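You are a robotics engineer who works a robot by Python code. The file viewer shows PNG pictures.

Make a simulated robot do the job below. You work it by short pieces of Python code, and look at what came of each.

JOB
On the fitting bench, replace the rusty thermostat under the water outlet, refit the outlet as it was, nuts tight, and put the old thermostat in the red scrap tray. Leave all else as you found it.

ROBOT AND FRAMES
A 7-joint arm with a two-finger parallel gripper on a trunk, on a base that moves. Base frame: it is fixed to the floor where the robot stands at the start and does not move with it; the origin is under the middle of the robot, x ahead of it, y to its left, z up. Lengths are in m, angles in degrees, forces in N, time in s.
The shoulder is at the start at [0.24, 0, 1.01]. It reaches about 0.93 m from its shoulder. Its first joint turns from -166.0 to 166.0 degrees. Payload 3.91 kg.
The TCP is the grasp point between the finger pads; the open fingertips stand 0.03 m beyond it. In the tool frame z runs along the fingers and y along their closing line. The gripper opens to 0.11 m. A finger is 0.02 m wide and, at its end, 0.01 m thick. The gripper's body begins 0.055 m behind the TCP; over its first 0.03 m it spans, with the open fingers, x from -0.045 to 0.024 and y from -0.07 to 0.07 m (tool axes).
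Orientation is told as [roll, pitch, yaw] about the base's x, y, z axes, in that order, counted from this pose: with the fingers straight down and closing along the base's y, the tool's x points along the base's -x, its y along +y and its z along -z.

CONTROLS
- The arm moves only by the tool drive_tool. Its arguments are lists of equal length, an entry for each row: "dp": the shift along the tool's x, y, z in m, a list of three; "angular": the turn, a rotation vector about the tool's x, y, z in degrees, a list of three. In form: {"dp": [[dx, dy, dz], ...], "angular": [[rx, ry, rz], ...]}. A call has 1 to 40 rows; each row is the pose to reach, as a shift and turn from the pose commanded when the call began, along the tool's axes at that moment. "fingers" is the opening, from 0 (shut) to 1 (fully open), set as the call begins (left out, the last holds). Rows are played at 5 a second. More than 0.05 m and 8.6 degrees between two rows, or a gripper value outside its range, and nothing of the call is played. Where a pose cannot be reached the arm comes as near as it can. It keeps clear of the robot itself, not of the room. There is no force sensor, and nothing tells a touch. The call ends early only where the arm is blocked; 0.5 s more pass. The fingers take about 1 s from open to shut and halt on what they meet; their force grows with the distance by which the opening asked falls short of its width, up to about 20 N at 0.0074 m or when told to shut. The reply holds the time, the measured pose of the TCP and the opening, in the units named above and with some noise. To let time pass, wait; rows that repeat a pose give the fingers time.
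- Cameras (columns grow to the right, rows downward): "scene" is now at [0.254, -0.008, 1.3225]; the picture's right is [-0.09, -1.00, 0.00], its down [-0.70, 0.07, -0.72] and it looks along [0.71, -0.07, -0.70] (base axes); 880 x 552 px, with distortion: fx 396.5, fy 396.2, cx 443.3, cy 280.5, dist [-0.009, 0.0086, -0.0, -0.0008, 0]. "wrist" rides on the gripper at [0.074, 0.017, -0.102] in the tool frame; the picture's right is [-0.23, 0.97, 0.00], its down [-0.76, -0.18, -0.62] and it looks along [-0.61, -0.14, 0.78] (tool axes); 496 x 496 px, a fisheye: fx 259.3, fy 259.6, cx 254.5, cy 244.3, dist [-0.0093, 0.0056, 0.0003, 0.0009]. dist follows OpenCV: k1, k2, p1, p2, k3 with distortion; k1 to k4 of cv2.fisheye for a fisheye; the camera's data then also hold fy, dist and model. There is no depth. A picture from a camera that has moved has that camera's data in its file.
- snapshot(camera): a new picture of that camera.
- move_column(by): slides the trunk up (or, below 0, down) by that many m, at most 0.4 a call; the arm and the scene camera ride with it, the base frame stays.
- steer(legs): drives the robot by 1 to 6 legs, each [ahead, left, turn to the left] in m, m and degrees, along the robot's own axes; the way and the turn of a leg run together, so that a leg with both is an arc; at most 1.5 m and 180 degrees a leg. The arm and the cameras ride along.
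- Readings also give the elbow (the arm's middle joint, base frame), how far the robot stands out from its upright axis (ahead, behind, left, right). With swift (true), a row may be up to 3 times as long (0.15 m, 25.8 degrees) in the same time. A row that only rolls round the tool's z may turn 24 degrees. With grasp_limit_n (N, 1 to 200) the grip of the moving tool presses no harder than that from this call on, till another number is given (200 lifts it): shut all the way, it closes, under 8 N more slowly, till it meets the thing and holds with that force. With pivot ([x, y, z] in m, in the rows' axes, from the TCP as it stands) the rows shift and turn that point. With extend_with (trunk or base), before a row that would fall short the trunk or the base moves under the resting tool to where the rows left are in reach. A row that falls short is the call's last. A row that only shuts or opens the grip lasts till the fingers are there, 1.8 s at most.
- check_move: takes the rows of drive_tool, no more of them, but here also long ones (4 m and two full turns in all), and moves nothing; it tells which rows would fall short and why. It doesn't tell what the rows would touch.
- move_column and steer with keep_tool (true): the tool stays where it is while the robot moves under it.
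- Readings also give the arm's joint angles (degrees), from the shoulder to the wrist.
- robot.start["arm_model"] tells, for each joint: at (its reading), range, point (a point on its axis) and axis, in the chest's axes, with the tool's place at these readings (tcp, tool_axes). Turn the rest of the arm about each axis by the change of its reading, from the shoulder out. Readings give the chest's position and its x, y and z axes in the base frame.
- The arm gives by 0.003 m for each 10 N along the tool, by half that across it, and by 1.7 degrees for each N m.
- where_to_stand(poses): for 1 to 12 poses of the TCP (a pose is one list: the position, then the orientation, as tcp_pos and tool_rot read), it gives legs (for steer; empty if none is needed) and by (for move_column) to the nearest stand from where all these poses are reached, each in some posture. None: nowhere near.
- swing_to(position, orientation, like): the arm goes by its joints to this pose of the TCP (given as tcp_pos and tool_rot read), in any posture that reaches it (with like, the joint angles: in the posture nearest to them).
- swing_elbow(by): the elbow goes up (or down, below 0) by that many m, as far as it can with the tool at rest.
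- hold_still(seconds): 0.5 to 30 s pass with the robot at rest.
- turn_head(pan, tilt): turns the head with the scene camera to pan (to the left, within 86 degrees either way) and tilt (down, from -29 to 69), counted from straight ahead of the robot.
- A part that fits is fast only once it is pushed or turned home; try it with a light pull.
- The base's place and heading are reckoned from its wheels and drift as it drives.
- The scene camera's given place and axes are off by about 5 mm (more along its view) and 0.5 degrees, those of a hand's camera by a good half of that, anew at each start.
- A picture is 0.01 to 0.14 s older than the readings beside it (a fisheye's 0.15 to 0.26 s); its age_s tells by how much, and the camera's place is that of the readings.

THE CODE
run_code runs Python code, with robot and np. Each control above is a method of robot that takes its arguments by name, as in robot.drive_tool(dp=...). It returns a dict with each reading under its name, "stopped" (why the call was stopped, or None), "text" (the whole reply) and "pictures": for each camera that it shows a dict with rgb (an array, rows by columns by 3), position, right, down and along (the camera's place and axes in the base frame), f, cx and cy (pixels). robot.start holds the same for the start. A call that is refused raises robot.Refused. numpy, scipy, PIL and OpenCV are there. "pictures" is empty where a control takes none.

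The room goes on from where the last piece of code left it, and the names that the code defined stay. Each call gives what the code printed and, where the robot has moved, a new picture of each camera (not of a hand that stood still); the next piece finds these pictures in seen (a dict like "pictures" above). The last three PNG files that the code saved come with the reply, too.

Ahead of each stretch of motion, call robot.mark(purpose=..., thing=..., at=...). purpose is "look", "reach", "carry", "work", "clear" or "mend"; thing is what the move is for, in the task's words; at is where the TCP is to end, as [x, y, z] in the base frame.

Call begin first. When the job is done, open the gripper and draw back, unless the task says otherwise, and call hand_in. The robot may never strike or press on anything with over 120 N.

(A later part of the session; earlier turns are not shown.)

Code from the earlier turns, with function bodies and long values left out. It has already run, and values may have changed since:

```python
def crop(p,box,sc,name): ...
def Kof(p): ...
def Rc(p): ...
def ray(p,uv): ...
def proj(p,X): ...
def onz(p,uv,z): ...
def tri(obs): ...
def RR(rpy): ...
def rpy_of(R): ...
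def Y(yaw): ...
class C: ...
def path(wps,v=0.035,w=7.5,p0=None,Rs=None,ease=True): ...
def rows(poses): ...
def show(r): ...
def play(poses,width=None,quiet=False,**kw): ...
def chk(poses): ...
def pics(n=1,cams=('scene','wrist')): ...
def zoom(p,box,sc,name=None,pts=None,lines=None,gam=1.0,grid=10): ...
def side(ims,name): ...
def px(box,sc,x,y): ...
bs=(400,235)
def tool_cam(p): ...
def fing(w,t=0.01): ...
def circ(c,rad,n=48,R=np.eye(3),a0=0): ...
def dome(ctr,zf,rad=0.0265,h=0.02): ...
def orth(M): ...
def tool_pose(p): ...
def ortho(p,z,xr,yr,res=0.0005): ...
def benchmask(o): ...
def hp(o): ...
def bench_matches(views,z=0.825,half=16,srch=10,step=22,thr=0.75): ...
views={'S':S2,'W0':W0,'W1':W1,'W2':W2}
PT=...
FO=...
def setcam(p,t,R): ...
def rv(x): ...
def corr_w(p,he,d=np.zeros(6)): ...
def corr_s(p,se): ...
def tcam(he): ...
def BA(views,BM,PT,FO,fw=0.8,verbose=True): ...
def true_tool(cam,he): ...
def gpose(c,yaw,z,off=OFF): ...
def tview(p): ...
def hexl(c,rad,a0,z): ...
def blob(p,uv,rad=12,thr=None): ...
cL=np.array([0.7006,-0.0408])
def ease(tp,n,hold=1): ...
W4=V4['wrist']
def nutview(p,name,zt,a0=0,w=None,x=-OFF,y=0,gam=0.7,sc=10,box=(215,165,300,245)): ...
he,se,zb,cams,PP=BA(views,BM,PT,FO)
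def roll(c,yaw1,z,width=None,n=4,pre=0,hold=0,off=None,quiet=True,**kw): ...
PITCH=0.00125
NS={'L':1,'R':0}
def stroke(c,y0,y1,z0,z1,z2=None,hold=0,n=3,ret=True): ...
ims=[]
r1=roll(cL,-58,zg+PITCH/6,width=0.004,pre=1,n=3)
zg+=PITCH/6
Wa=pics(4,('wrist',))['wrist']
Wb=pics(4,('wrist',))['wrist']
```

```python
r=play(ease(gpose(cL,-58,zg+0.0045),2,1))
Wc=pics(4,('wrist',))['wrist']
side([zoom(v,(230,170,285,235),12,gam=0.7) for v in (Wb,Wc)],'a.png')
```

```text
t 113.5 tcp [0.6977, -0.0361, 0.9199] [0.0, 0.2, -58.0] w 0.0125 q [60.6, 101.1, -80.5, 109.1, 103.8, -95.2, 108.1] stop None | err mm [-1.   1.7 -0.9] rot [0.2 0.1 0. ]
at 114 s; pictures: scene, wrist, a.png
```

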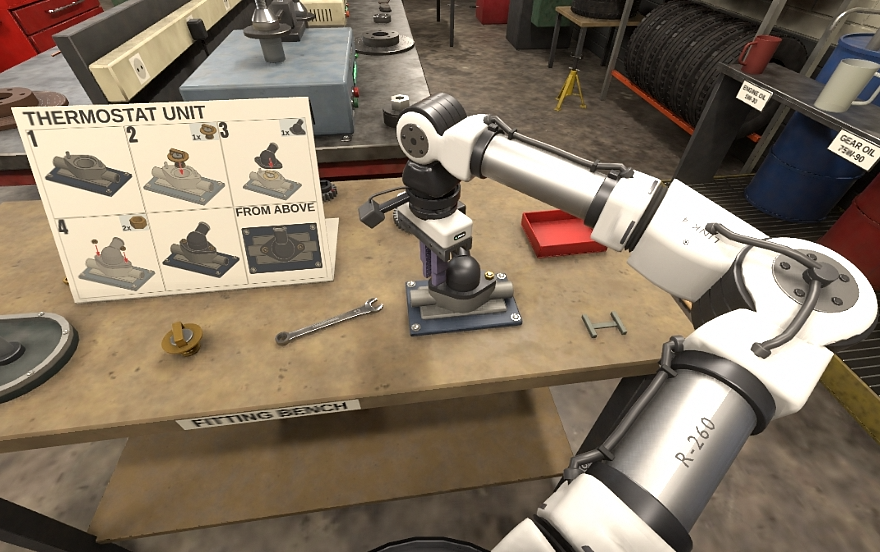

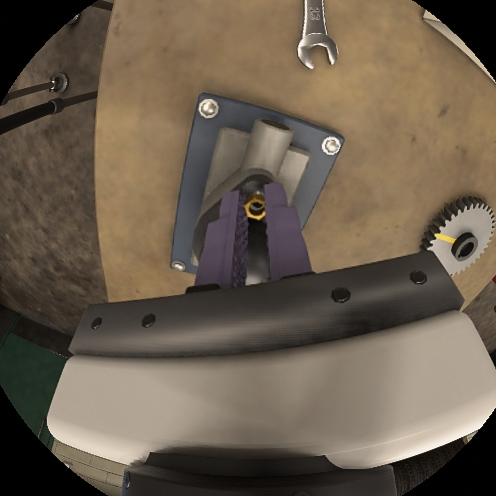

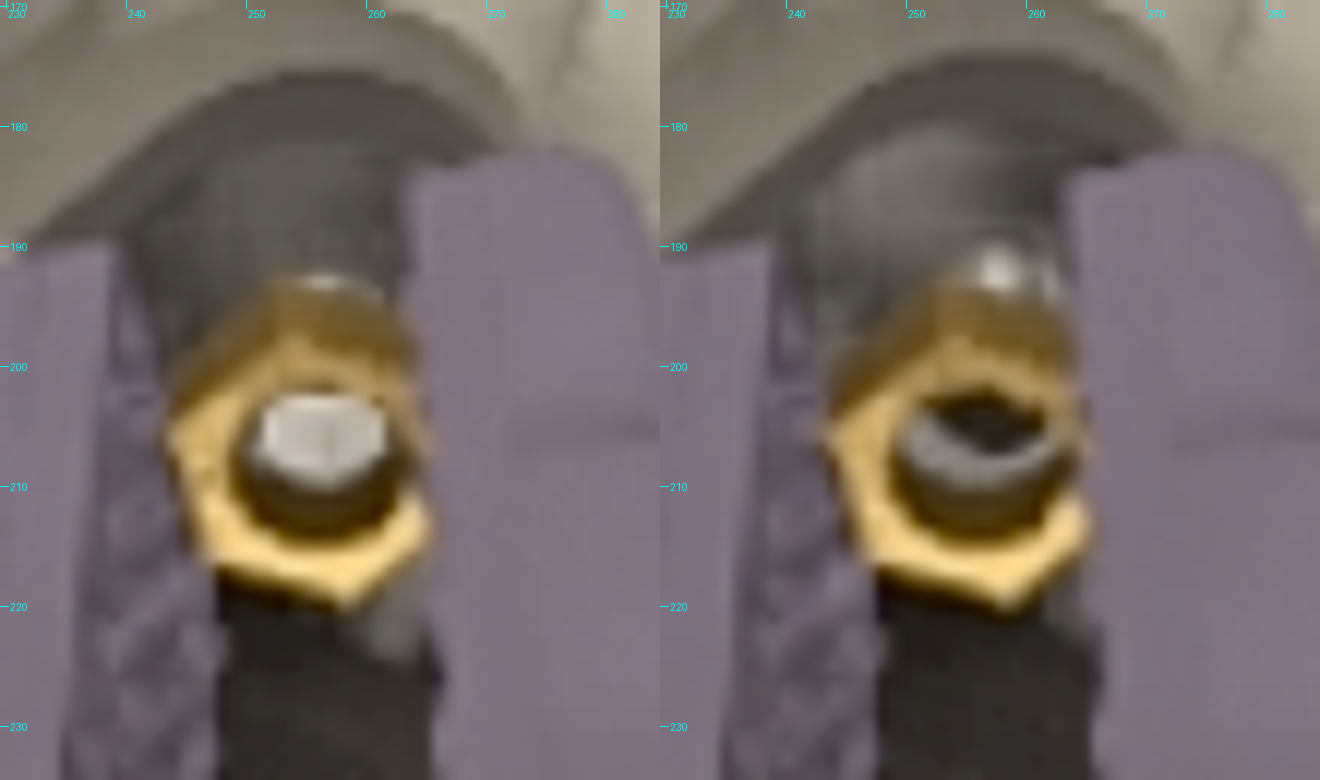

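```python
from scipy.interpolate import PchipInterpolator
def flow(wps,v=0.035,w=8.0,slow_end=True,hold=0,slow_start=False):
    """smooth path through waypoints [(pos,yaw)] with vertical tool"""
    P=[C.p]+[np.array(q,float) for q,_ in wps]; y=[rpy_of(C.R)[2]]
    for _,a in wps: y.append(a)
    y[0]=y[0]+360*round((y[1]-y[0])/360)
    P=np.array(P); y=np.array(y,float)
    seg=np.maximum(np.linalg.norm(np.diff(P,axis=0),axis=1)/v,np.abs(np.diff(y))/w); u=np.r_[0,np.cumsum(np.maximum(seg,1e-3))]
    f=PchipInterpolator(u,np.c_[P,y]); uu=np.linspace(0,u[-1],2000); D=f(uu)
    ds=np.maximum(np.linalg.norm(np.diff(D[:,:3],axis=0),axis=1)/v,np.abs(np.diff(D[:,3]))/w); sc=np.r_[0,np.cumsum(ds)]
    head=[0.2,0.5] if slow_start else []; tail=[0.6,0.3,0.1] if slow_end else []
    n=max(0,int(np.ceil(sc[-1]-sum(head)-sum(tail)))); st=np.array(head+[1.0]*n+tail); st=np.cumsum(st)/st.sum()*sc[-1]
    E=f(np.interp(st,sc,uu)); out=[(e[:3],Y(e[3])) for e in E]
    return out+[out[-1]]*hold
zfreeL=zg
parkL=np.array([0.622,0.045]); yawPL=-20; zparkL=0.8513
tp=gpose(parkL,yawPL,zparkL)
robot.mark(purpose='carry',thing='left nut of the water outlet',at=tp[0].tolist())
up=C.p+np.array([0,0,0.012])
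ps=flow([(up,-58),(up+np.array([-0.015,0.03,0.003]),-50),(tp[0]+np.array([0,0,0.03]),yawPL),(tp[0],yawPL)],v=0.025,slow_start=True,hold=1)
print(len(ps)); r=play(ps)
Wd=pics(4,('wrist',))['wrist']
side([zoom(v,(230,170,285,235),12,gam=0.7) for v in (Wc,Wd)],'a.png')
```

```text
12
t 116.1 tcp [0.6181, 0.046, 0.8499] [0.2, 0.0, -19.9] w 0.0125 q [57.0, 95.1, -85.0, 127.2, 97.0, -90.7, 90.3] stop None | err mm [-0.6 -0.2 -1.4] rot [ 0.2 -0.1  0.1]
at 116 s; pictures: scene, wrist, a.png
```

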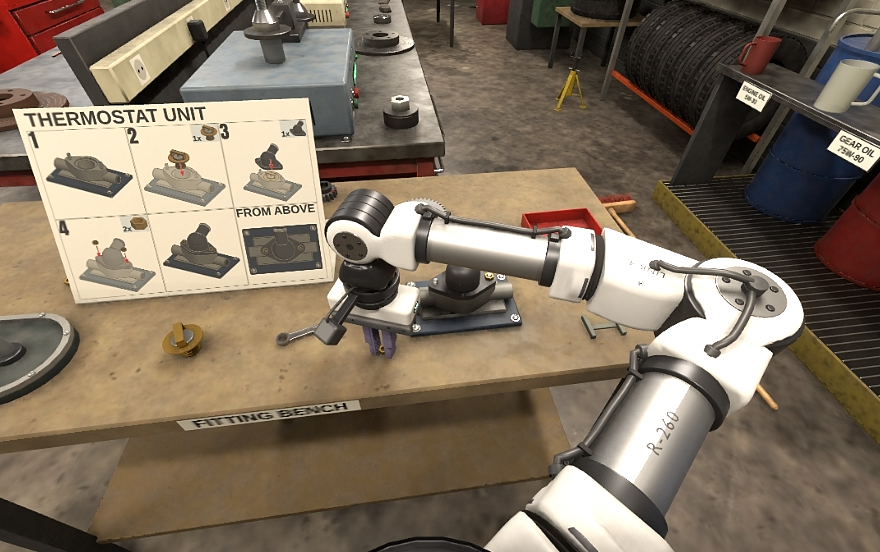

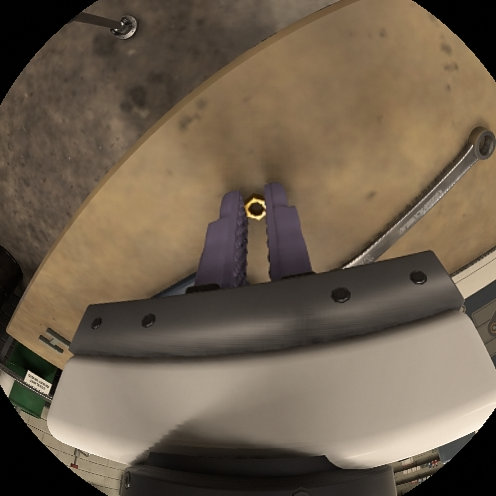

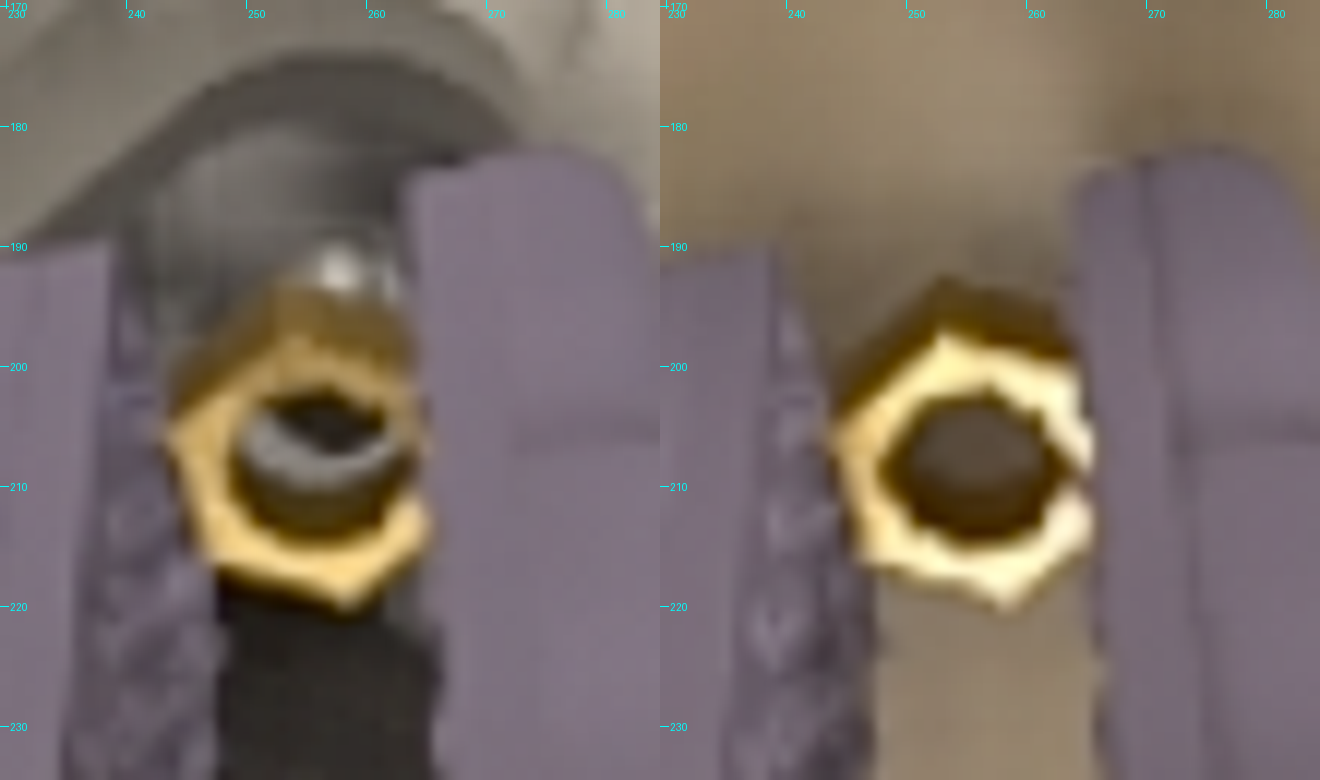

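```python
robot.mark(purpose='clear',thing='left nut of the water outlet',at=(C.p+np.array([0,0,0.03])).tolist())
r=play([(C.p,C.R)],width=0.022)
We=pics(4,('wrist',))['wrist']; WparkL=We
cR=np.array([0.7033,-0.1267])
tp=gpose(cR,85,0.935,0.006)
robot.mark(purpose='reach',thing='right nut of the water outlet',at=tp[0].tolist())
ps=flow([(C.p+np.array([0,0,0.025]),-20),((0.63,0.0,0.935),10),((0.66,-0.10,0.955),55),((0.69,-0.131,0.952),78),(tp[0],85)],v=0.04,w=8.4,hold=1,slow_start=True)
print(len(ps)); r=play(ps)
V6=pics(8); W6=V6['wrist']
side([zoom(v,(230,170,285,235),12,gam=0.7) for v in (Wd,We)],'a.png')
zoom(W6,(215,150,300,235),11,'b.png',gam=0.7)
```

```text
t 116.9 tcp [0.6181, 0.0461, 0.8494] [0.2, 0.0, -19.8] w 0.0224 q [57.0, 95.0, -85.1, 127.3, 96.9, -90.7, 90.3] stop None | err mm [-0.6 -0.1 -1.9] rot [ 0.2 -0.1  0.2]
18
t 120.8 tcp [0.7019, -0.1315, 0.9323] [0.1, -0.1, 85.1] w 0.0224 q [69.0, 98.9, -77.9, 104.2, 101.9, -99.4, -48.0] stop None | err mm [-0.9  1.2 -2.7] rot [0.1 0.1 0.1]
at 121 s; pictures: scene, wrist, a.png, b.png
```

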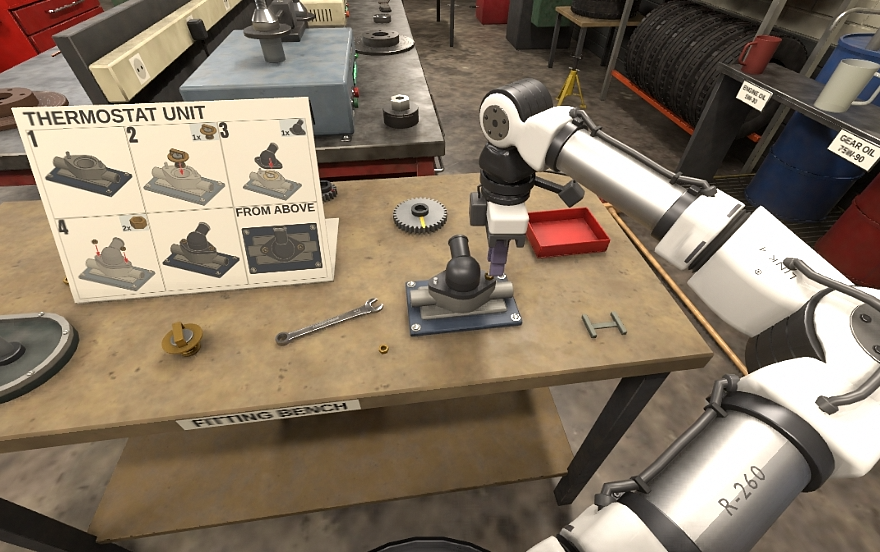

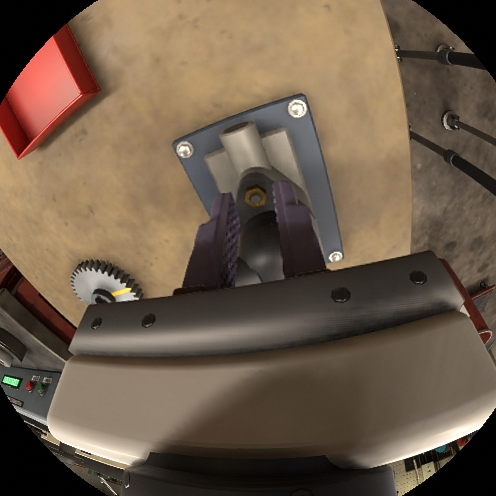

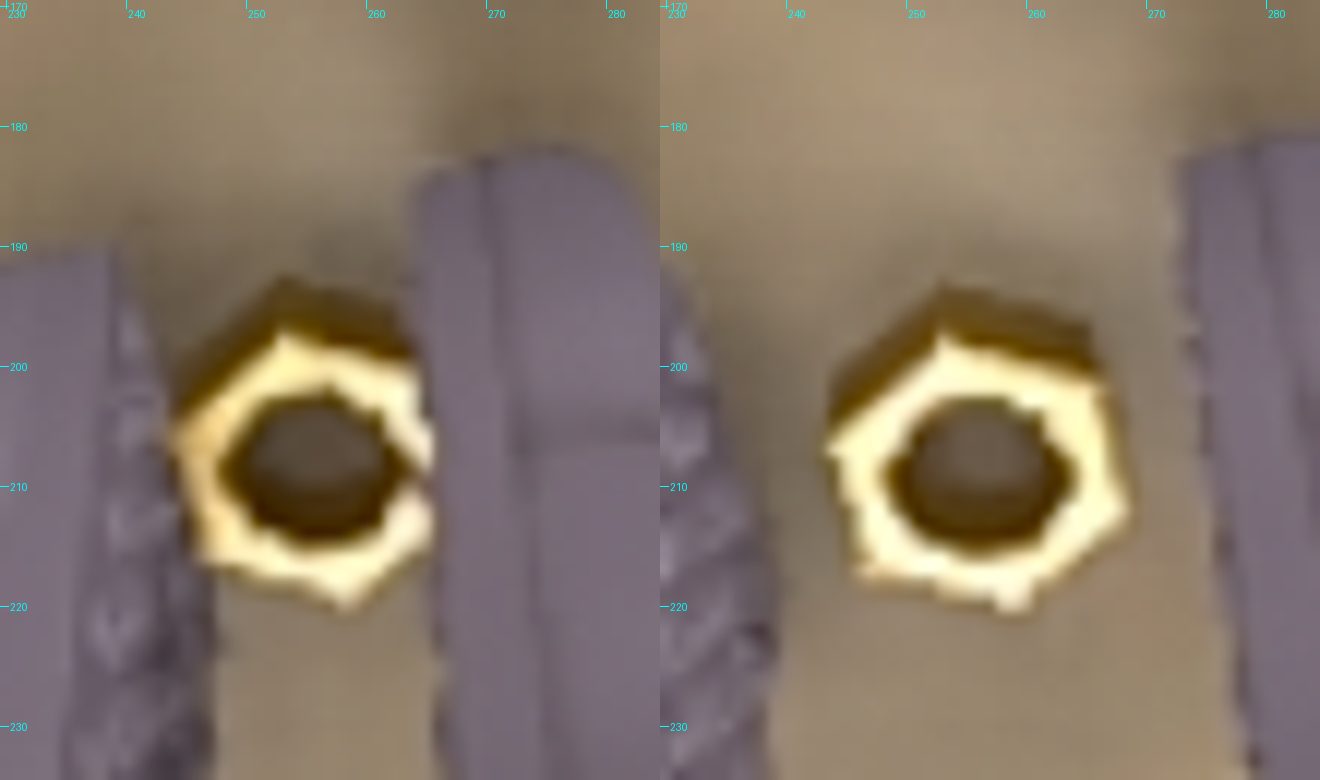

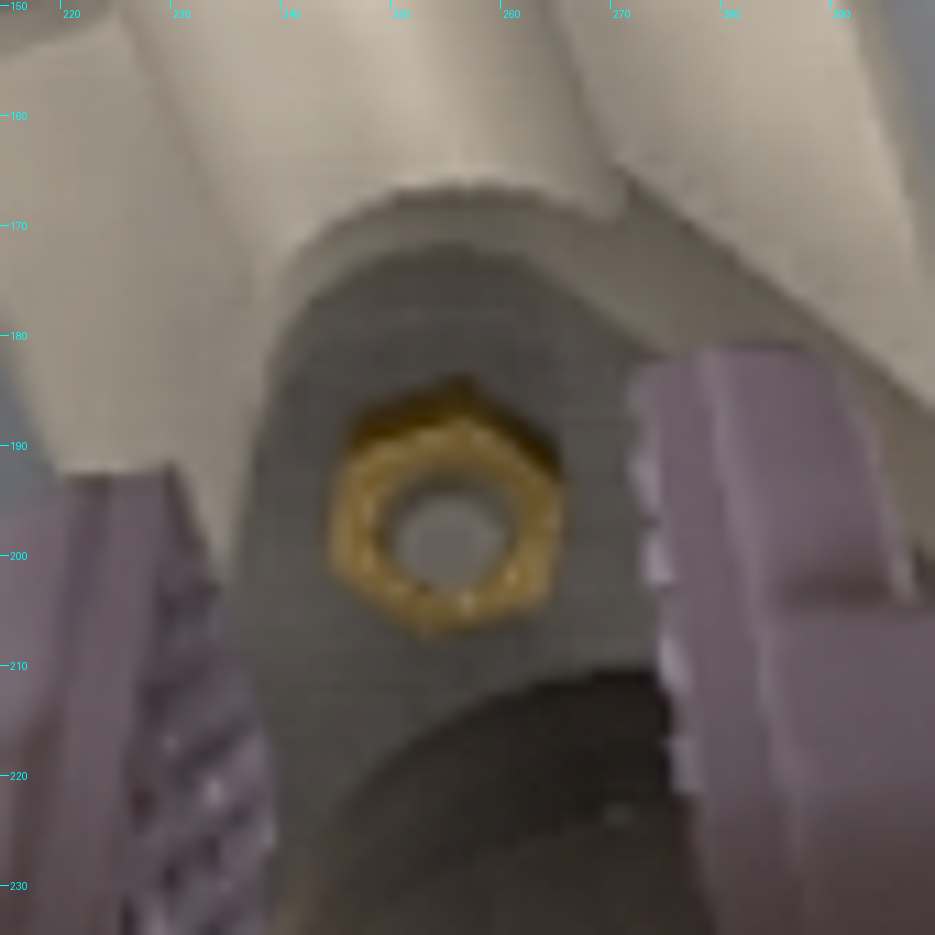

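```python
views['W6']=W6; views['Wd']=Wd
b6=(215,150)
PT['studR']['W6']=px(b6,11,449,543)
cs6=[px(b6,11,*q) for q in [(467,413),(566,487),(549,601),(427,637),(331,567),(343,457)]]
PT['bNR']['W6']=blob(W6,(297,108),15); PT['bNL']['W6']=blob(W6,(335.5,257),9)
PT['bFR']={'W6':blob(W6,(184.5,149.5),13),'S':px(bs,10,1013,408)}
BM=bench_matches({k:(cams[k] if k in cams else corr_w(views[k],he)) for k in views},z=zb,srch=6,step=20)
he,se,zb,cams,PP=BA(views,BM,PT,FO)
for k in('W1','W2','W3','W4','Wd','W6'): t,R=true_tool(cams[k],he); print(k,t,rpy_of(R),(t-views[k]['tcp'])*1e3)
X=onz(cams['W6'],cs6,PP['nutL'][2]); c=X.mean(0); print(c,np.linalg.norm(X-c,axis=1),np.degrees(np.arctan2((X-c)[:,1],(X-c)[:,0]))%60)
print('nut in tool',R.T@(c-t),R.T@(PP['studR']-t))
print('cmd frame',C.p+C.R@R.T@(c-t))
```

```text
he mm [-2.6523 -1.4306  1.0207] deg [-0.1253  0.1587 -0.2013] sd [0.3473 0.2603 0.7617] [0.0855 0.0974 0.1178]
se [-2.3596 -0.991   8.7039] [-0.4038  0.4686 -0.0774]
zb 0.8184763365995273 0.0008803101442409687 fg [ 9.753   0.4596 29.8827 -0.2447]
W0 [ 0.96 -0.87 -0.38] [ 0.12 -0.15 -0.34]
W1 [-2.32  2.24 -0.64] [0.33 0.39 0.09]
W2 [-0.75 -0.14  0.4 ] [0.06 0.09 0.69]
W3 [ 0.49 -0.67  2.17] [0.1  0.04 2.13]
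W4 [1.56 0.09 0.38] [-0.07  0.09 -0.23]
W6 [ 0.43 -1.48 -0.47] [ 0.11  0.06 -0.28]
Wd [-0.66  0.76 -1.26] [-0.08 -0.13 -0.31]
studL [ 0.7008 -0.0403  0.8847] [ 0.2  0.   0.2  0.2 -0.1 -0.  -0.1 -0.1 -0.4 -0.2]
studR [ 0.7036 -0.1257  0.8853] [-0.1  0.1  0.1  0.2  0.1 -0.1]
nutL [ 0.7009 -0.0406  0.883 ] [-0.1  0.   0.1 -0.1 -0.   0.  -0.1  0.1]
bNL [ 0.6518 -0.0049  0.8302] [-0.1  0.1  0.1  0.3  0.1  0.1 -0.2  0.  -0.1  0.2 -0.1 -0. ]
bFL [ 0.7475 -0.0017  0.8302] [-0.   0.2  0.3  0.4 -0.1  0.  -0.2  0.  -0.1  0.1]
bNR [ 0.657  -0.1644  0.8301] [-0.2  0.2  0.   0.3  0.1 -0.1]
bFR [ 0.7542 -0.1614  0.8287] [-0.1  0.3  0.1  0.1]
finger res [ 0.   0.1  0.5 -0.5  0.3  0.5 -0.1  0.5  1.4 -0.3  0.7 -0.9  0.4 -0.5
 -0.4  0.1 -1.9  0.9] bench rms 0.11517198634975141
W1 [ 0.6636 -0.0138  0.9984] [ -0.0403   0.5048 -44.8785] [-1.3604  1.2168 -1.6325]
W2 [ 0.7004 -0.0341  0.9534] [ -0.0501  -0.039  -89.4323] [ 0.3678 -0.0807 -1.581 ]
W3 [ 0.7024 -0.0397  0.9221] [  -0.1514    0.1471 -116.5499] [-0.2645 -0.5205  1.0902]
W4 [ 0.7022 -0.0383  0.9085] [  -0.0087    0.0256 -118.3868] [-0.0261 -0.5625  0.5115]
Wd [0.6188 0.0462 0.8506] [  0.2262  -0.077  -20.1261] [ 0.1193  0.048  -0.7213]
W6 [ 0.7015 -0.1328  0.9329] [ 0.1836 -0.0897 84.8122] [-1.2749 -0.1426 -2.12  ]
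[ 0.7039 -0.1254  0.883 ] [0.0078 0.0076 0.008  0.0077 0.0075 0.0078] [3.3956 3.4251 2.6843 2.6829 2.5344 3.8368]
nut in tool [-0.0076 -0.0018  0.0499] [-0.0073 -0.0016  0.0476]
cmd frame [ 0.7053 -0.1253  0.8851]
at 121 s; pictures: none, as the robot has not moved
```

```python
cR=np.array([0.7045,-0.1257]); zg=0.9106
tp=gpose(cR,63,zg)
robot.mark(purpose='reach',thing='right nut of the water outlet',at=tp[0].tolist())
mid=gpose(cR,65,0.921)
ps=flow([(mid[0],65),(tp[0],63)],v=0.012,w=8,hold=1)
r=play(ps)
W7=pics(6,('wrist',))['wrist']
side([zoom(v,(230,170,285,235),12,gam=0.7) for v in (W4,W7)],'a.png')
```

```text
t 122.3 tcp [0.7013, -0.1294, 0.9101] [0.1, 0.1, 63.2] w 0.0224 q [69.3, 99.3, -81.6, 105.5, 101.3, -95.5, -25.7] stop None | err mm [-1.6 -0.6 -0.5] rot [-0.   0.1  0.2]
at 122 s; pictures: scene, wrist, a.png
```

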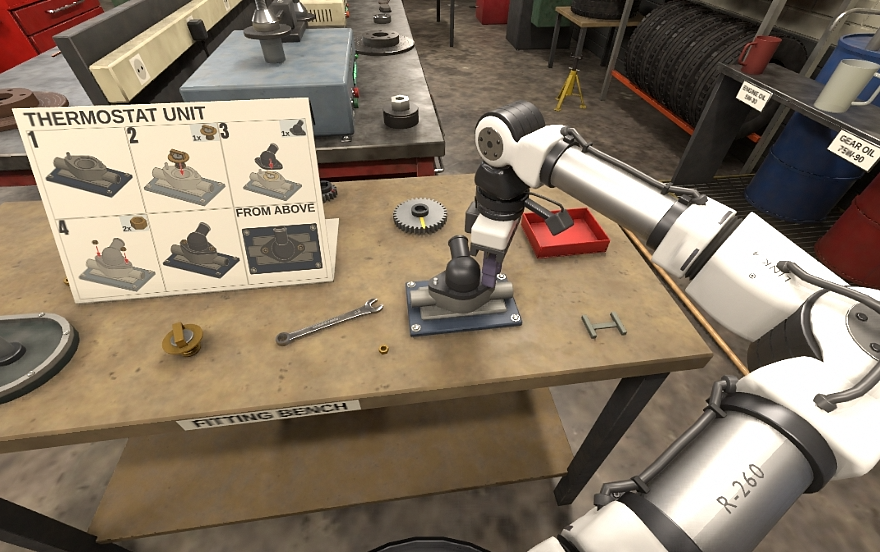

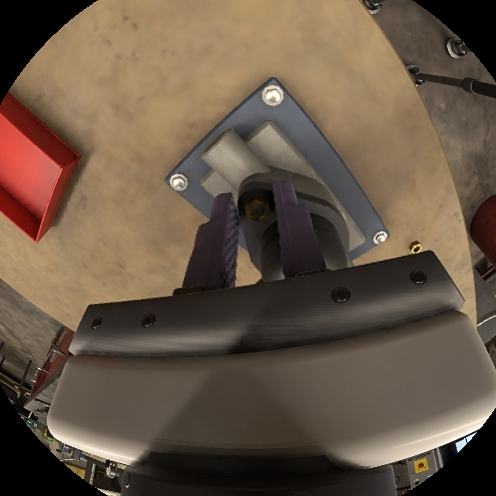

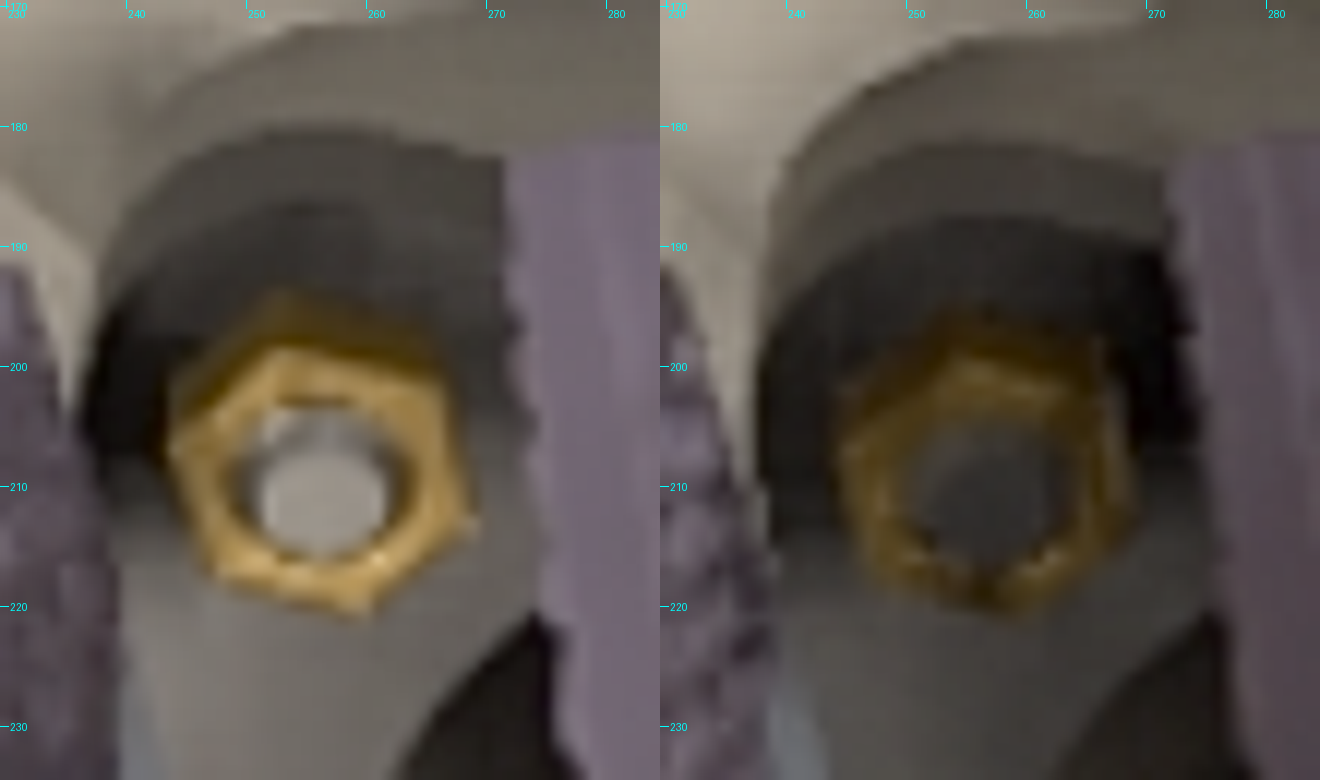

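```python
zg=0.9103
robot.mark(purpose='work',thing='right nut of the water outlet',at=gpose(cR,63,zg+0.005)[0].tolist())
r=roll(cR,93,zg,width=0.004,pre=1,n=3,quiet=False)
ims=[]
if 0.0115<r['grip_width']<0.0132:
    r=roll(cR,123,zg+PITCH/6,n=2,quiet=False); zg+=PITCH/6; NS['R']=1
    r=roll(cR,63,zg,width=0.020,pre=1,n=3)
    for i in range(23):
        r1,r2=stroke(cR,63,123,zg,zg+PITCH/6); zg+=PITCH/6; NS['R']+=1
        print(NS['R'],r1['clock'],r1['grip_width'],r1['tcp_pos'],r2['tcp_pos'],r2['tool_rot'],r1['stopped'],r2['stopped'])
        if NS['R']%4==0: ims.append(pics(5,('wrist',))['wrist'])
        if not 0.0115<r1['grip_width']<0.0135: break
    side([zoom(v,(235,185,280,230),10,gam=0.5) for v in ims[:3]],'a.png')
    side([zoom(v,(235,185,280,230),10,gam=0.5) for v in ims[3:]],'b.png')
```

```text
t 123.9 tcp [0.7031, -0.1288, 0.9107] [0.2, 0.2, 93.0] w 0.0122 q [68.6, 97.0, -80.2, 105.2, 99.4, -97.8, -55.2] stop None | err mm [-1.6  0.4  0.4] rot [-0.2  0.2 -0. ]
t 124.9 tcp [0.7052, -0.1289, 0.9098] [0.0, 0.1, 123.1] w 0.0122 q [68.1, 94.9, -78.8, 105.2, 97.6, -99.5, -85.1] stop None | err mm [-1.2 -0.3 -0.7] rot [-0.1 -0.1  0.1]
2 128.3 0.0124 [0.7049, -0.1272, 0.9095] [0.7031, -0.1287, 0.9096] [-0.1, 0.2, 62.8] None None
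3 131.8 0.0124 [0.7063, -0.1279, 0.9092] [0.7025, -0.129, 0.9097] [-0.2, 0.1, 63.0] None None
4 134.9 0.0122 [0.7056, -0.1297, 0.9095] [0.7023, -0.1289, 0.9087] [0.0, 0.0, 62.8] None None
5 138.3 0.0123 [0.7059, -0.1282, 0.9098] [0.7029, -0.1284, 0.9121] [-0.1, 0.1, 62.8] None None
6 141.4 0.0123 [0.7052, -0.1285, 0.9111] [0.703, -0.129, 0.9099] [-0.2, 0.1, 62.9] None None
7 144.8 0.0121 [0.705, -0.1284, 0.9102] [0.7035, -0.1285, 0.9104] [-0.3, 0.0, 63.1] None None
8 148.4 0.0125 [0.7062, -0.1279, 0.9098] [0.7028, -0.1285, 0.9113] [0.0, 0.0, 62.9] None None
9 151.5 0.0125 [0.7052, -0.128, 0.9112] [0.7026, -0.1275, 0.9102] [-0.1, -0.1, 63.0] None None
10 154.9 0.0122 [0.7047, -0.1275, 0.9106] [0.7025, -0.1284, 0.9112] [0.0, 0.0, 62.9] None None
11 158.3 0.0125 [0.7063, -0.1284, 0.9106] [0.7035, -0.1288, 0.9123] [-0.1, -0.1, 62.8] None None
12 161.7 0.0125 [0.7056, -0.1299, 0.9122] [0.7033, -0.1297, 0.9116] [-0.1, 0.3, 62.8] None None
13 165.0 0.0127 [0.7071, -0.1276, 0.912] [0.7024, -0.1285, 0.912] [-0.1, 0.1, 63.0] None None
14 168.1 0.0124 [0.7058, -0.1283, 0.912] [0.702, -0.1291, 0.9117] [0.0, 0.1, 62.8] None None
15 171.7 0.0125 [0.7051, -0.1291, 0.9118] [0.7025, -0.1292, 0.9112] [0.0, 0.1, 62.9] None None
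16 174.9 0.0124 [0.7051, -0.1285, 0.912] [0.7028, -0.1282, 0.9115] [0.1, 0.3, 62.6] None None
17 178.3 0.0123 [0.7064, -0.1281, 0.9118] [0.7015, -0.1281, 0.9121] [-0.1, 0.2, 62.6] None None
18 181.8 0.0127 [0.7067, -0.129, 0.9116] [0.7018, -0.1288, 0.9126] [-0.2, 0.2, 63.1] None None
19 185.0 0.0127 [0.7059, -0.1291, 0.9135] [0.7026, -0.1293, 0.9131] [-0.1, 0.0, 62.7] None None
20 188.9 0.0123 [0.7068, -0.1282, 0.912] [0.7026, -0.1287, 0.9141] [0.0, 0.1, 63.0] None None
21 192.1 0.0127 [0.7054, -0.1285, 0.9147] [0.7031, -0.1281, 0.9138] [-0.1, 0.0, 63.0] None None
22 196.1 0.0124 [0.7056, -0.1289, 0.9124] [0.7036, -0.1288, 0.9129] [0.2, 0.1, 62.9] None None
23 199.2 0.0123 [0.7062, -0.1284, 0.9144] [0.7012, -0.1291, 0.9151] [-0.3, 0.0, 62.9] None None
24 202.8 0.0126 [0.7052, -0.1281, 0.9145] [0.7023, -0.1287, 0.916] [-0.2, 0.3, 62.9] None None
at 205 s; pictures: scene, wrist, a.png, b.png
```

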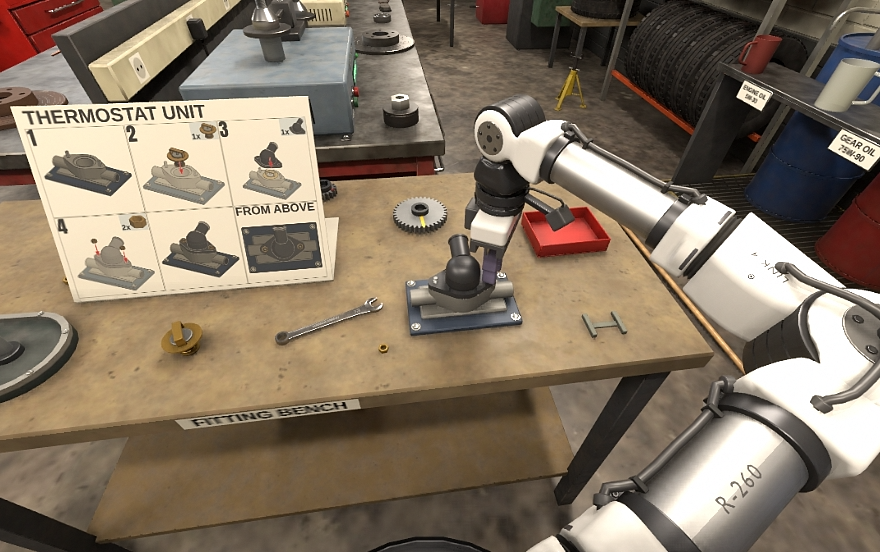

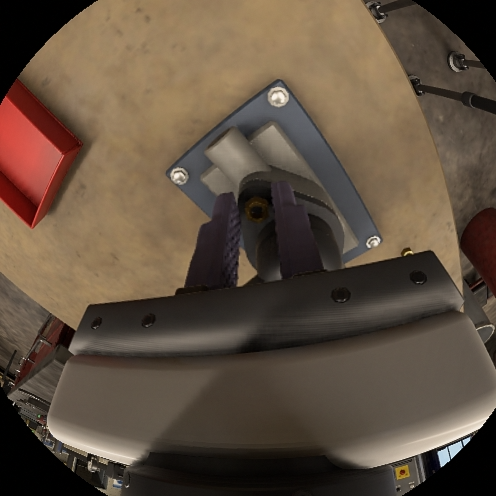

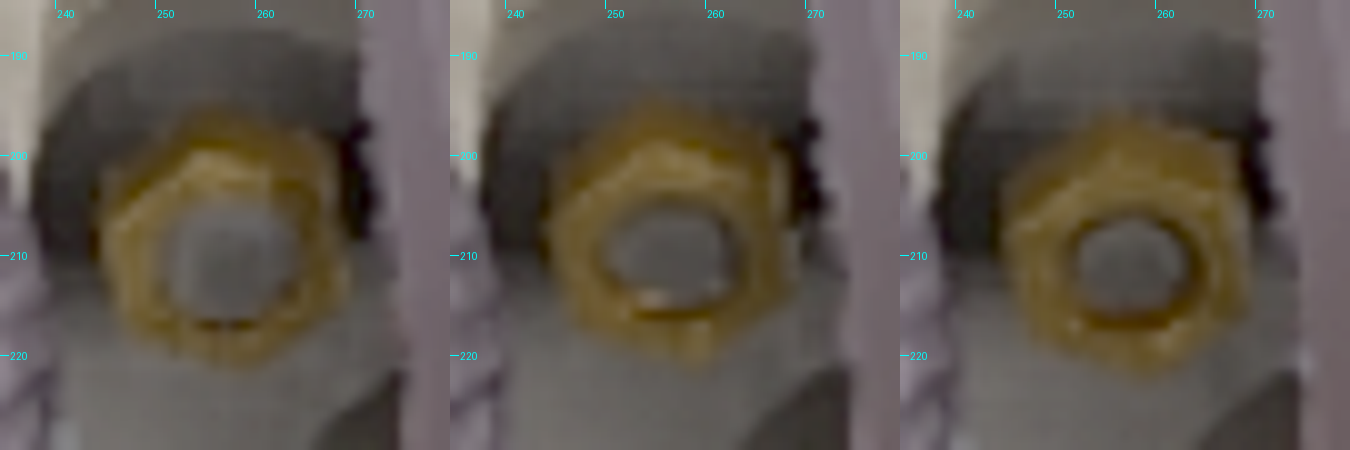

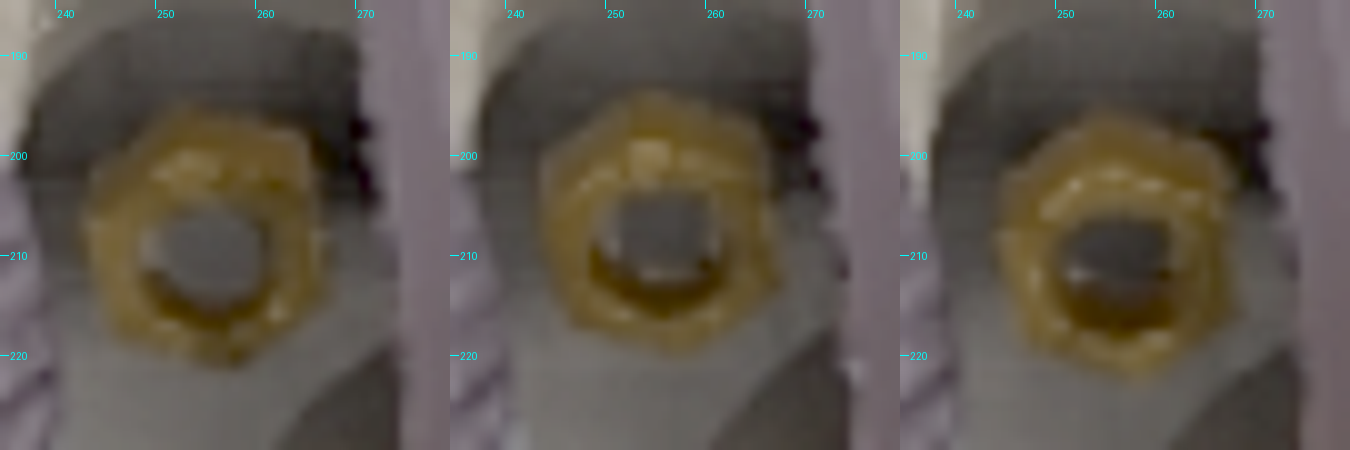

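```python
robot.mark(purpose='work',thing='right nut of the water outlet',at=gpose(cR,123,zg+0.005)[0].tolist())
for i in range(4):
    r1,r2=stroke(cR,63,123,zg,zg+PITCH/6); zg+=PITCH/6; NS['R']+=1
    print(NS['R'],r1['clock'],r1['grip_width'],r1['tcp_pos'],r2['tcp_pos'],r2['tool_rot'],r1['stopped'],r2['stopped'])
r1=roll(cR,123,zg+PITCH/6,width=0.004,pre=1,n=3); zg+=PITCH/6; NS['R']+=1; show(r1)
Wa=pics(4,('wrist',))['wrist']
r=play(ease(gpose(cR,123,zg+0.004),2,1))
Wb=pics(4,('wrist',))['wrist']
side([zoom(v,(230,170,285,235),12,gam=0.55) for v in (Wa,Wb)],'a.png')
```

```text
25 206.6 0.0123 [0.7067, -0.1288, 0.9151] [0.703, -0.1293, 0.9139] [0.0, 0.0, 62.9] None None
26 209.7 0.0124 [0.7065, -0.1284, 0.9126] [0.7035, -0.1269, 0.9144] [0.0, 0.0, 62.8] None None
27 213.5 0.0125 [0.7054, -0.1274, 0.9145] [0.7033, -0.128, 0.9131] [-0.1, 0.0, 63.0] None None
28 217.1 0.0122 [0.7071, -0.1292, 0.9149] [0.7025, -0.1278, 0.9138] [-0.1, 0.1, 63.1] None None
t 220.5 tcp [0.7061, -0.1295, 0.9158] [0.2, -0.3, 123.4] w 0.0122 q [67.7, 94.7, -77.6, 104.4, 98.0, -100.9, -85.4] stop None | err mm [-0.3 -0.9 -0.5] rot [0.1 0.3 0.4]
t 221.5 tcp [0.706, -0.1296, 0.9186] [0.1, -0.1, 123.2] w 0.0122 q [68.5, 98.1, -79.9, 104.4, 100.6, -97.7, -85.8] stop None | err mm [-0.4 -1.  -1.7] rot [0.  0.1 0.2]
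at 221 s; pictures: scene, wrist, a.png
```

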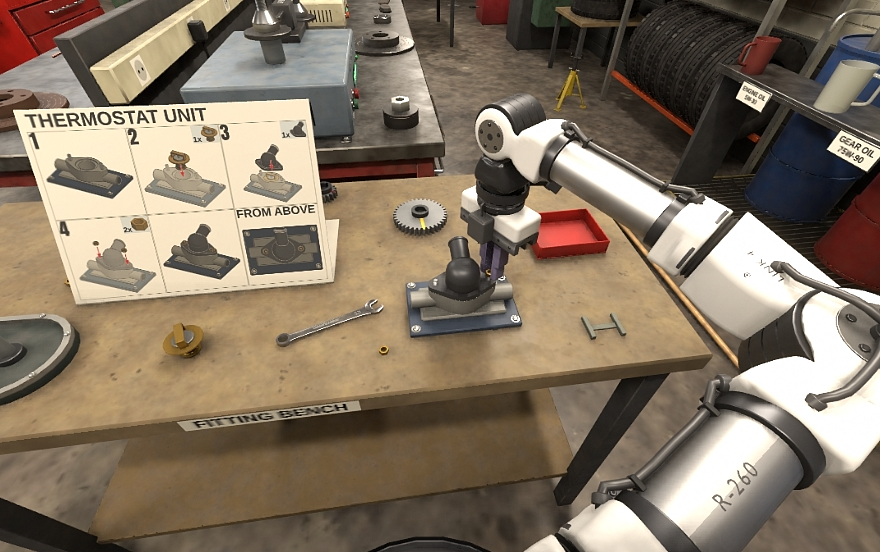

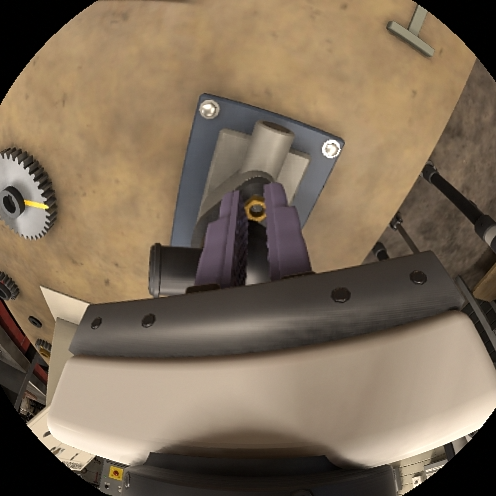

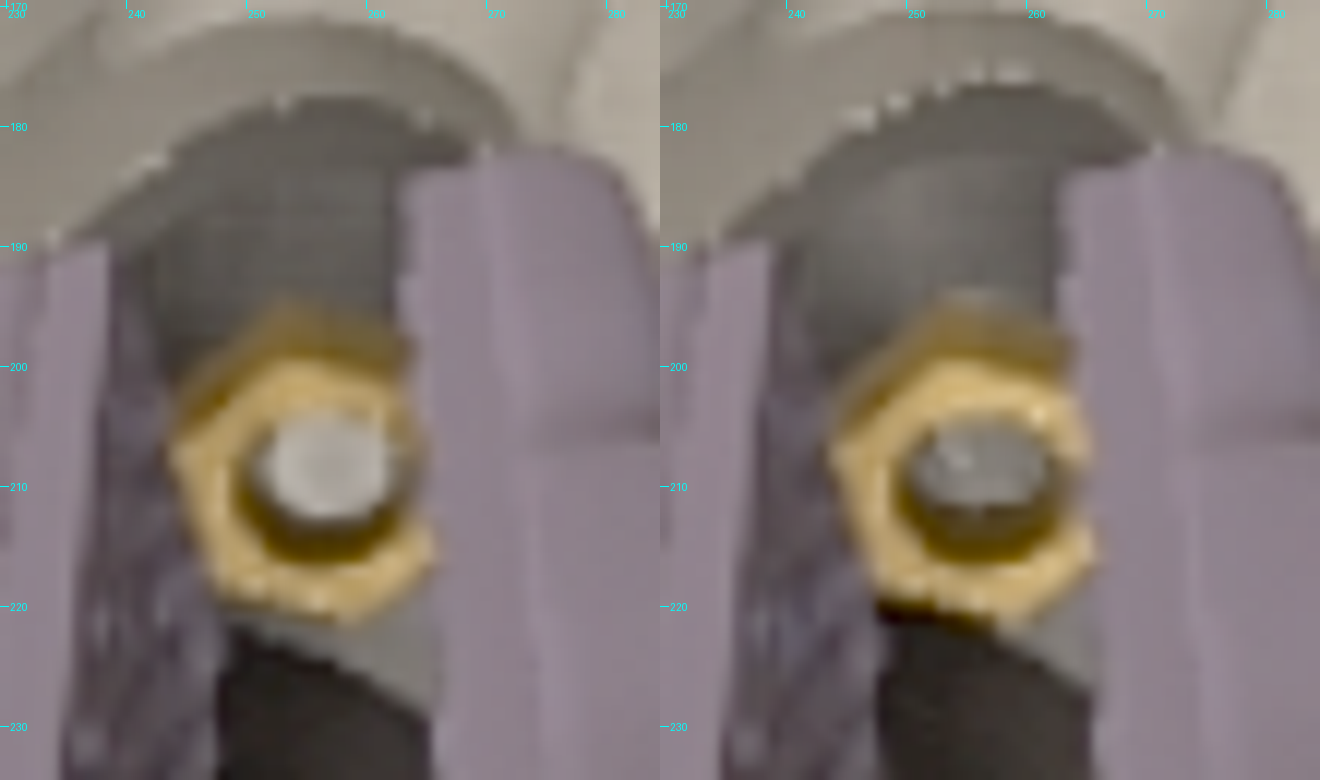

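```python
zfreeR=zg
robot.mark(purpose='carry',thing='right nut of the water outlet',at=gpose(cR,123,zg+0.007)[0].tolist())
r=play(ease(gpose(cR,123,zg+0.007),2,1))
Wc2=pics(4,('wrist',))['wrist']
side([zoom(v,(230,170,285,235),12,gam=0.55) for v in (Wb,Wc2)],'a.png')
```

```text
t 222.1 tcp [0.7053, -0.1289, 0.9226] [0.1, -0.1, 123.2] w 0.0122 q [68.4, 98.3, -79.6, 104.3, 100.8, -97.9, -85.7] stop None | err mm [-1.1 -0.3 -0.7] rot [0.  0.1 0.2]
at 222 s; pictures: scene, wrist, a.png
```

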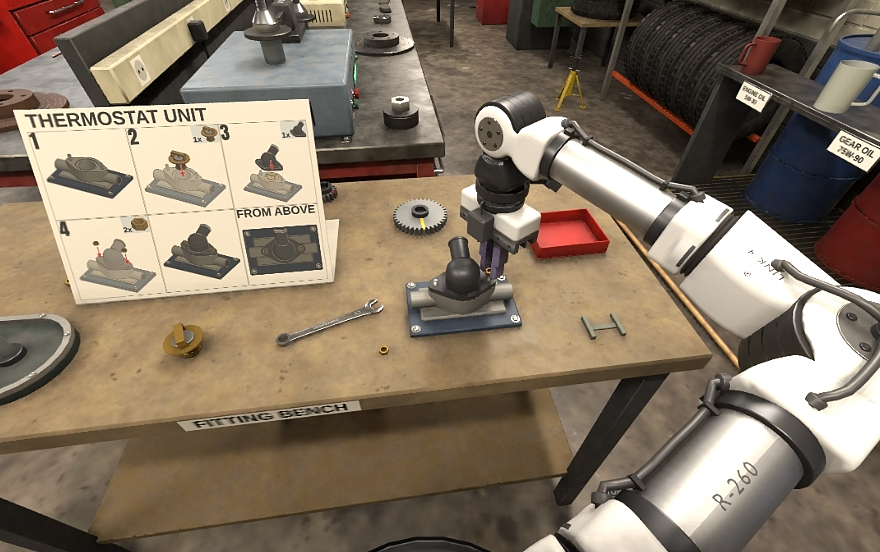

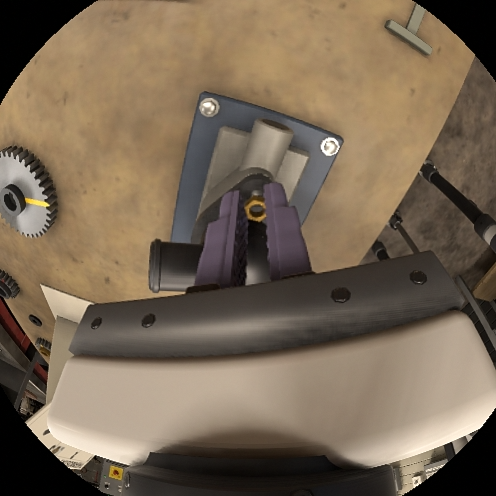

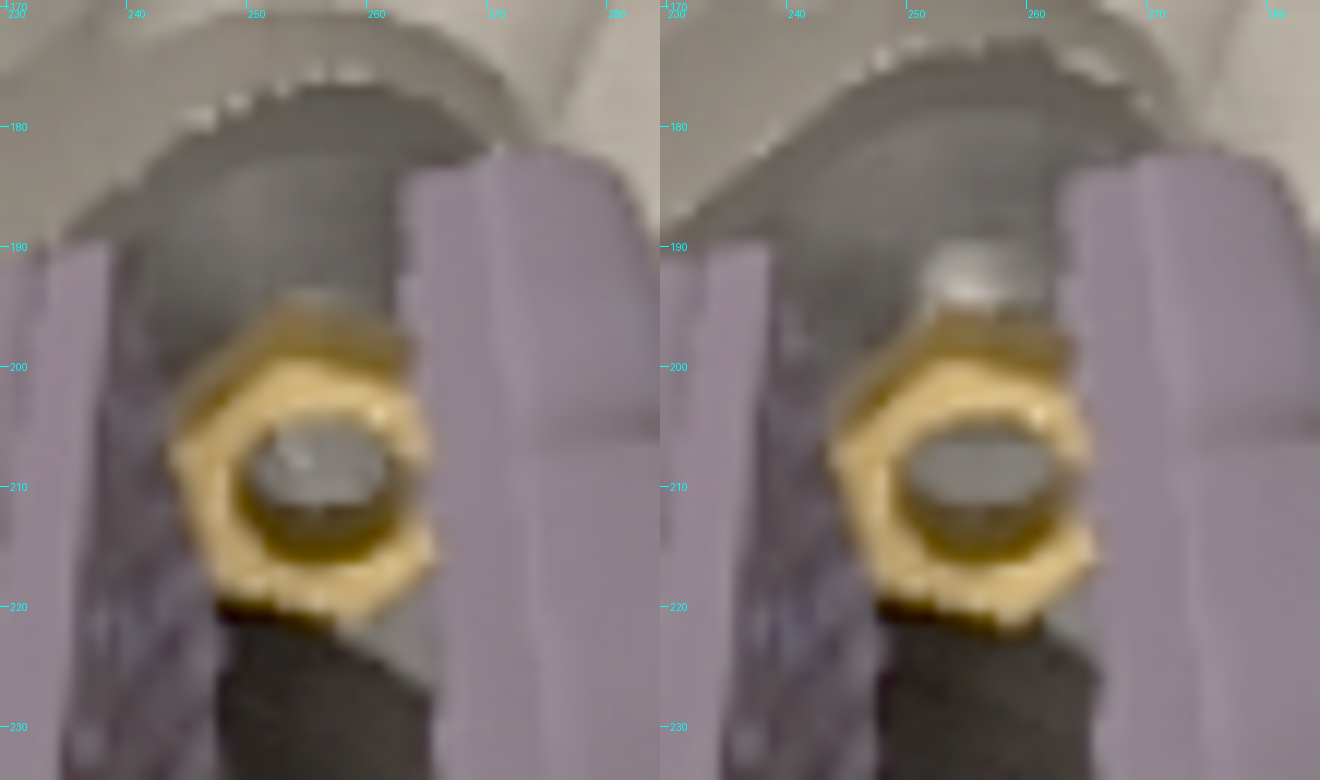

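```python
parkR=np.array([0.622,-0.212]); yawPR=70; zparkR=0.8513
tp=gpose(parkR,yawPR,zparkR)
robot.mark(purpose='carry',thing='right nut of the water outlet',at=tp[0].tolist())
up=C.p+np.array([0,0,0.007])
ps=flow([(up,123),(up+np.array([-0.012,-0.03,0.002]),108),(tp[0]+np.array([0,0,0.03]),yawPR+4),(tp[0],yawPR)],v=0.025,slow_start=True,hold=1)
print(len(ps)); r=play(ps)
Wd2=pics(4,('wrist',))['wrist']
robot.mark(purpose='clear',thing='right nut of the water outlet',at=(C.p+np.array([0,0,0.03])).tolist())
r=play([(C.p,C.R)],width=0.022)
WparkR=pics(4,('wrist',))['wrist']
side([zoom(v,(230,170,285,235),9,gam=0.7) for v in (Wc2,Wd2,WparkR)],'a.png')
```

```text
13
t 224.8 tcp [0.621, -0.2139, 0.8512] [0.0, -0.2, 69.9] w 0.0122 q [87.9, 94.9, -86.3, 116.3, 96.1, -91.0, -41.3] stop None | err mm [ 0.2  1.4 -0.1] rot [ 0.2 -0.1 -0.1]
t 225.7 tcp [0.622, -0.2146, 0.8502] [-0.1, -0.2, 69.9] w 0.0224 q [87.9, 94.8, -86.4, 116.4, 96.0, -90.9, -41.3] stop None | err mm [ 1.2  0.7 -1.1] rot [ 0.2 -0.2 -0.1]
at 226 s; pictures: scene, wrist, a.png
```

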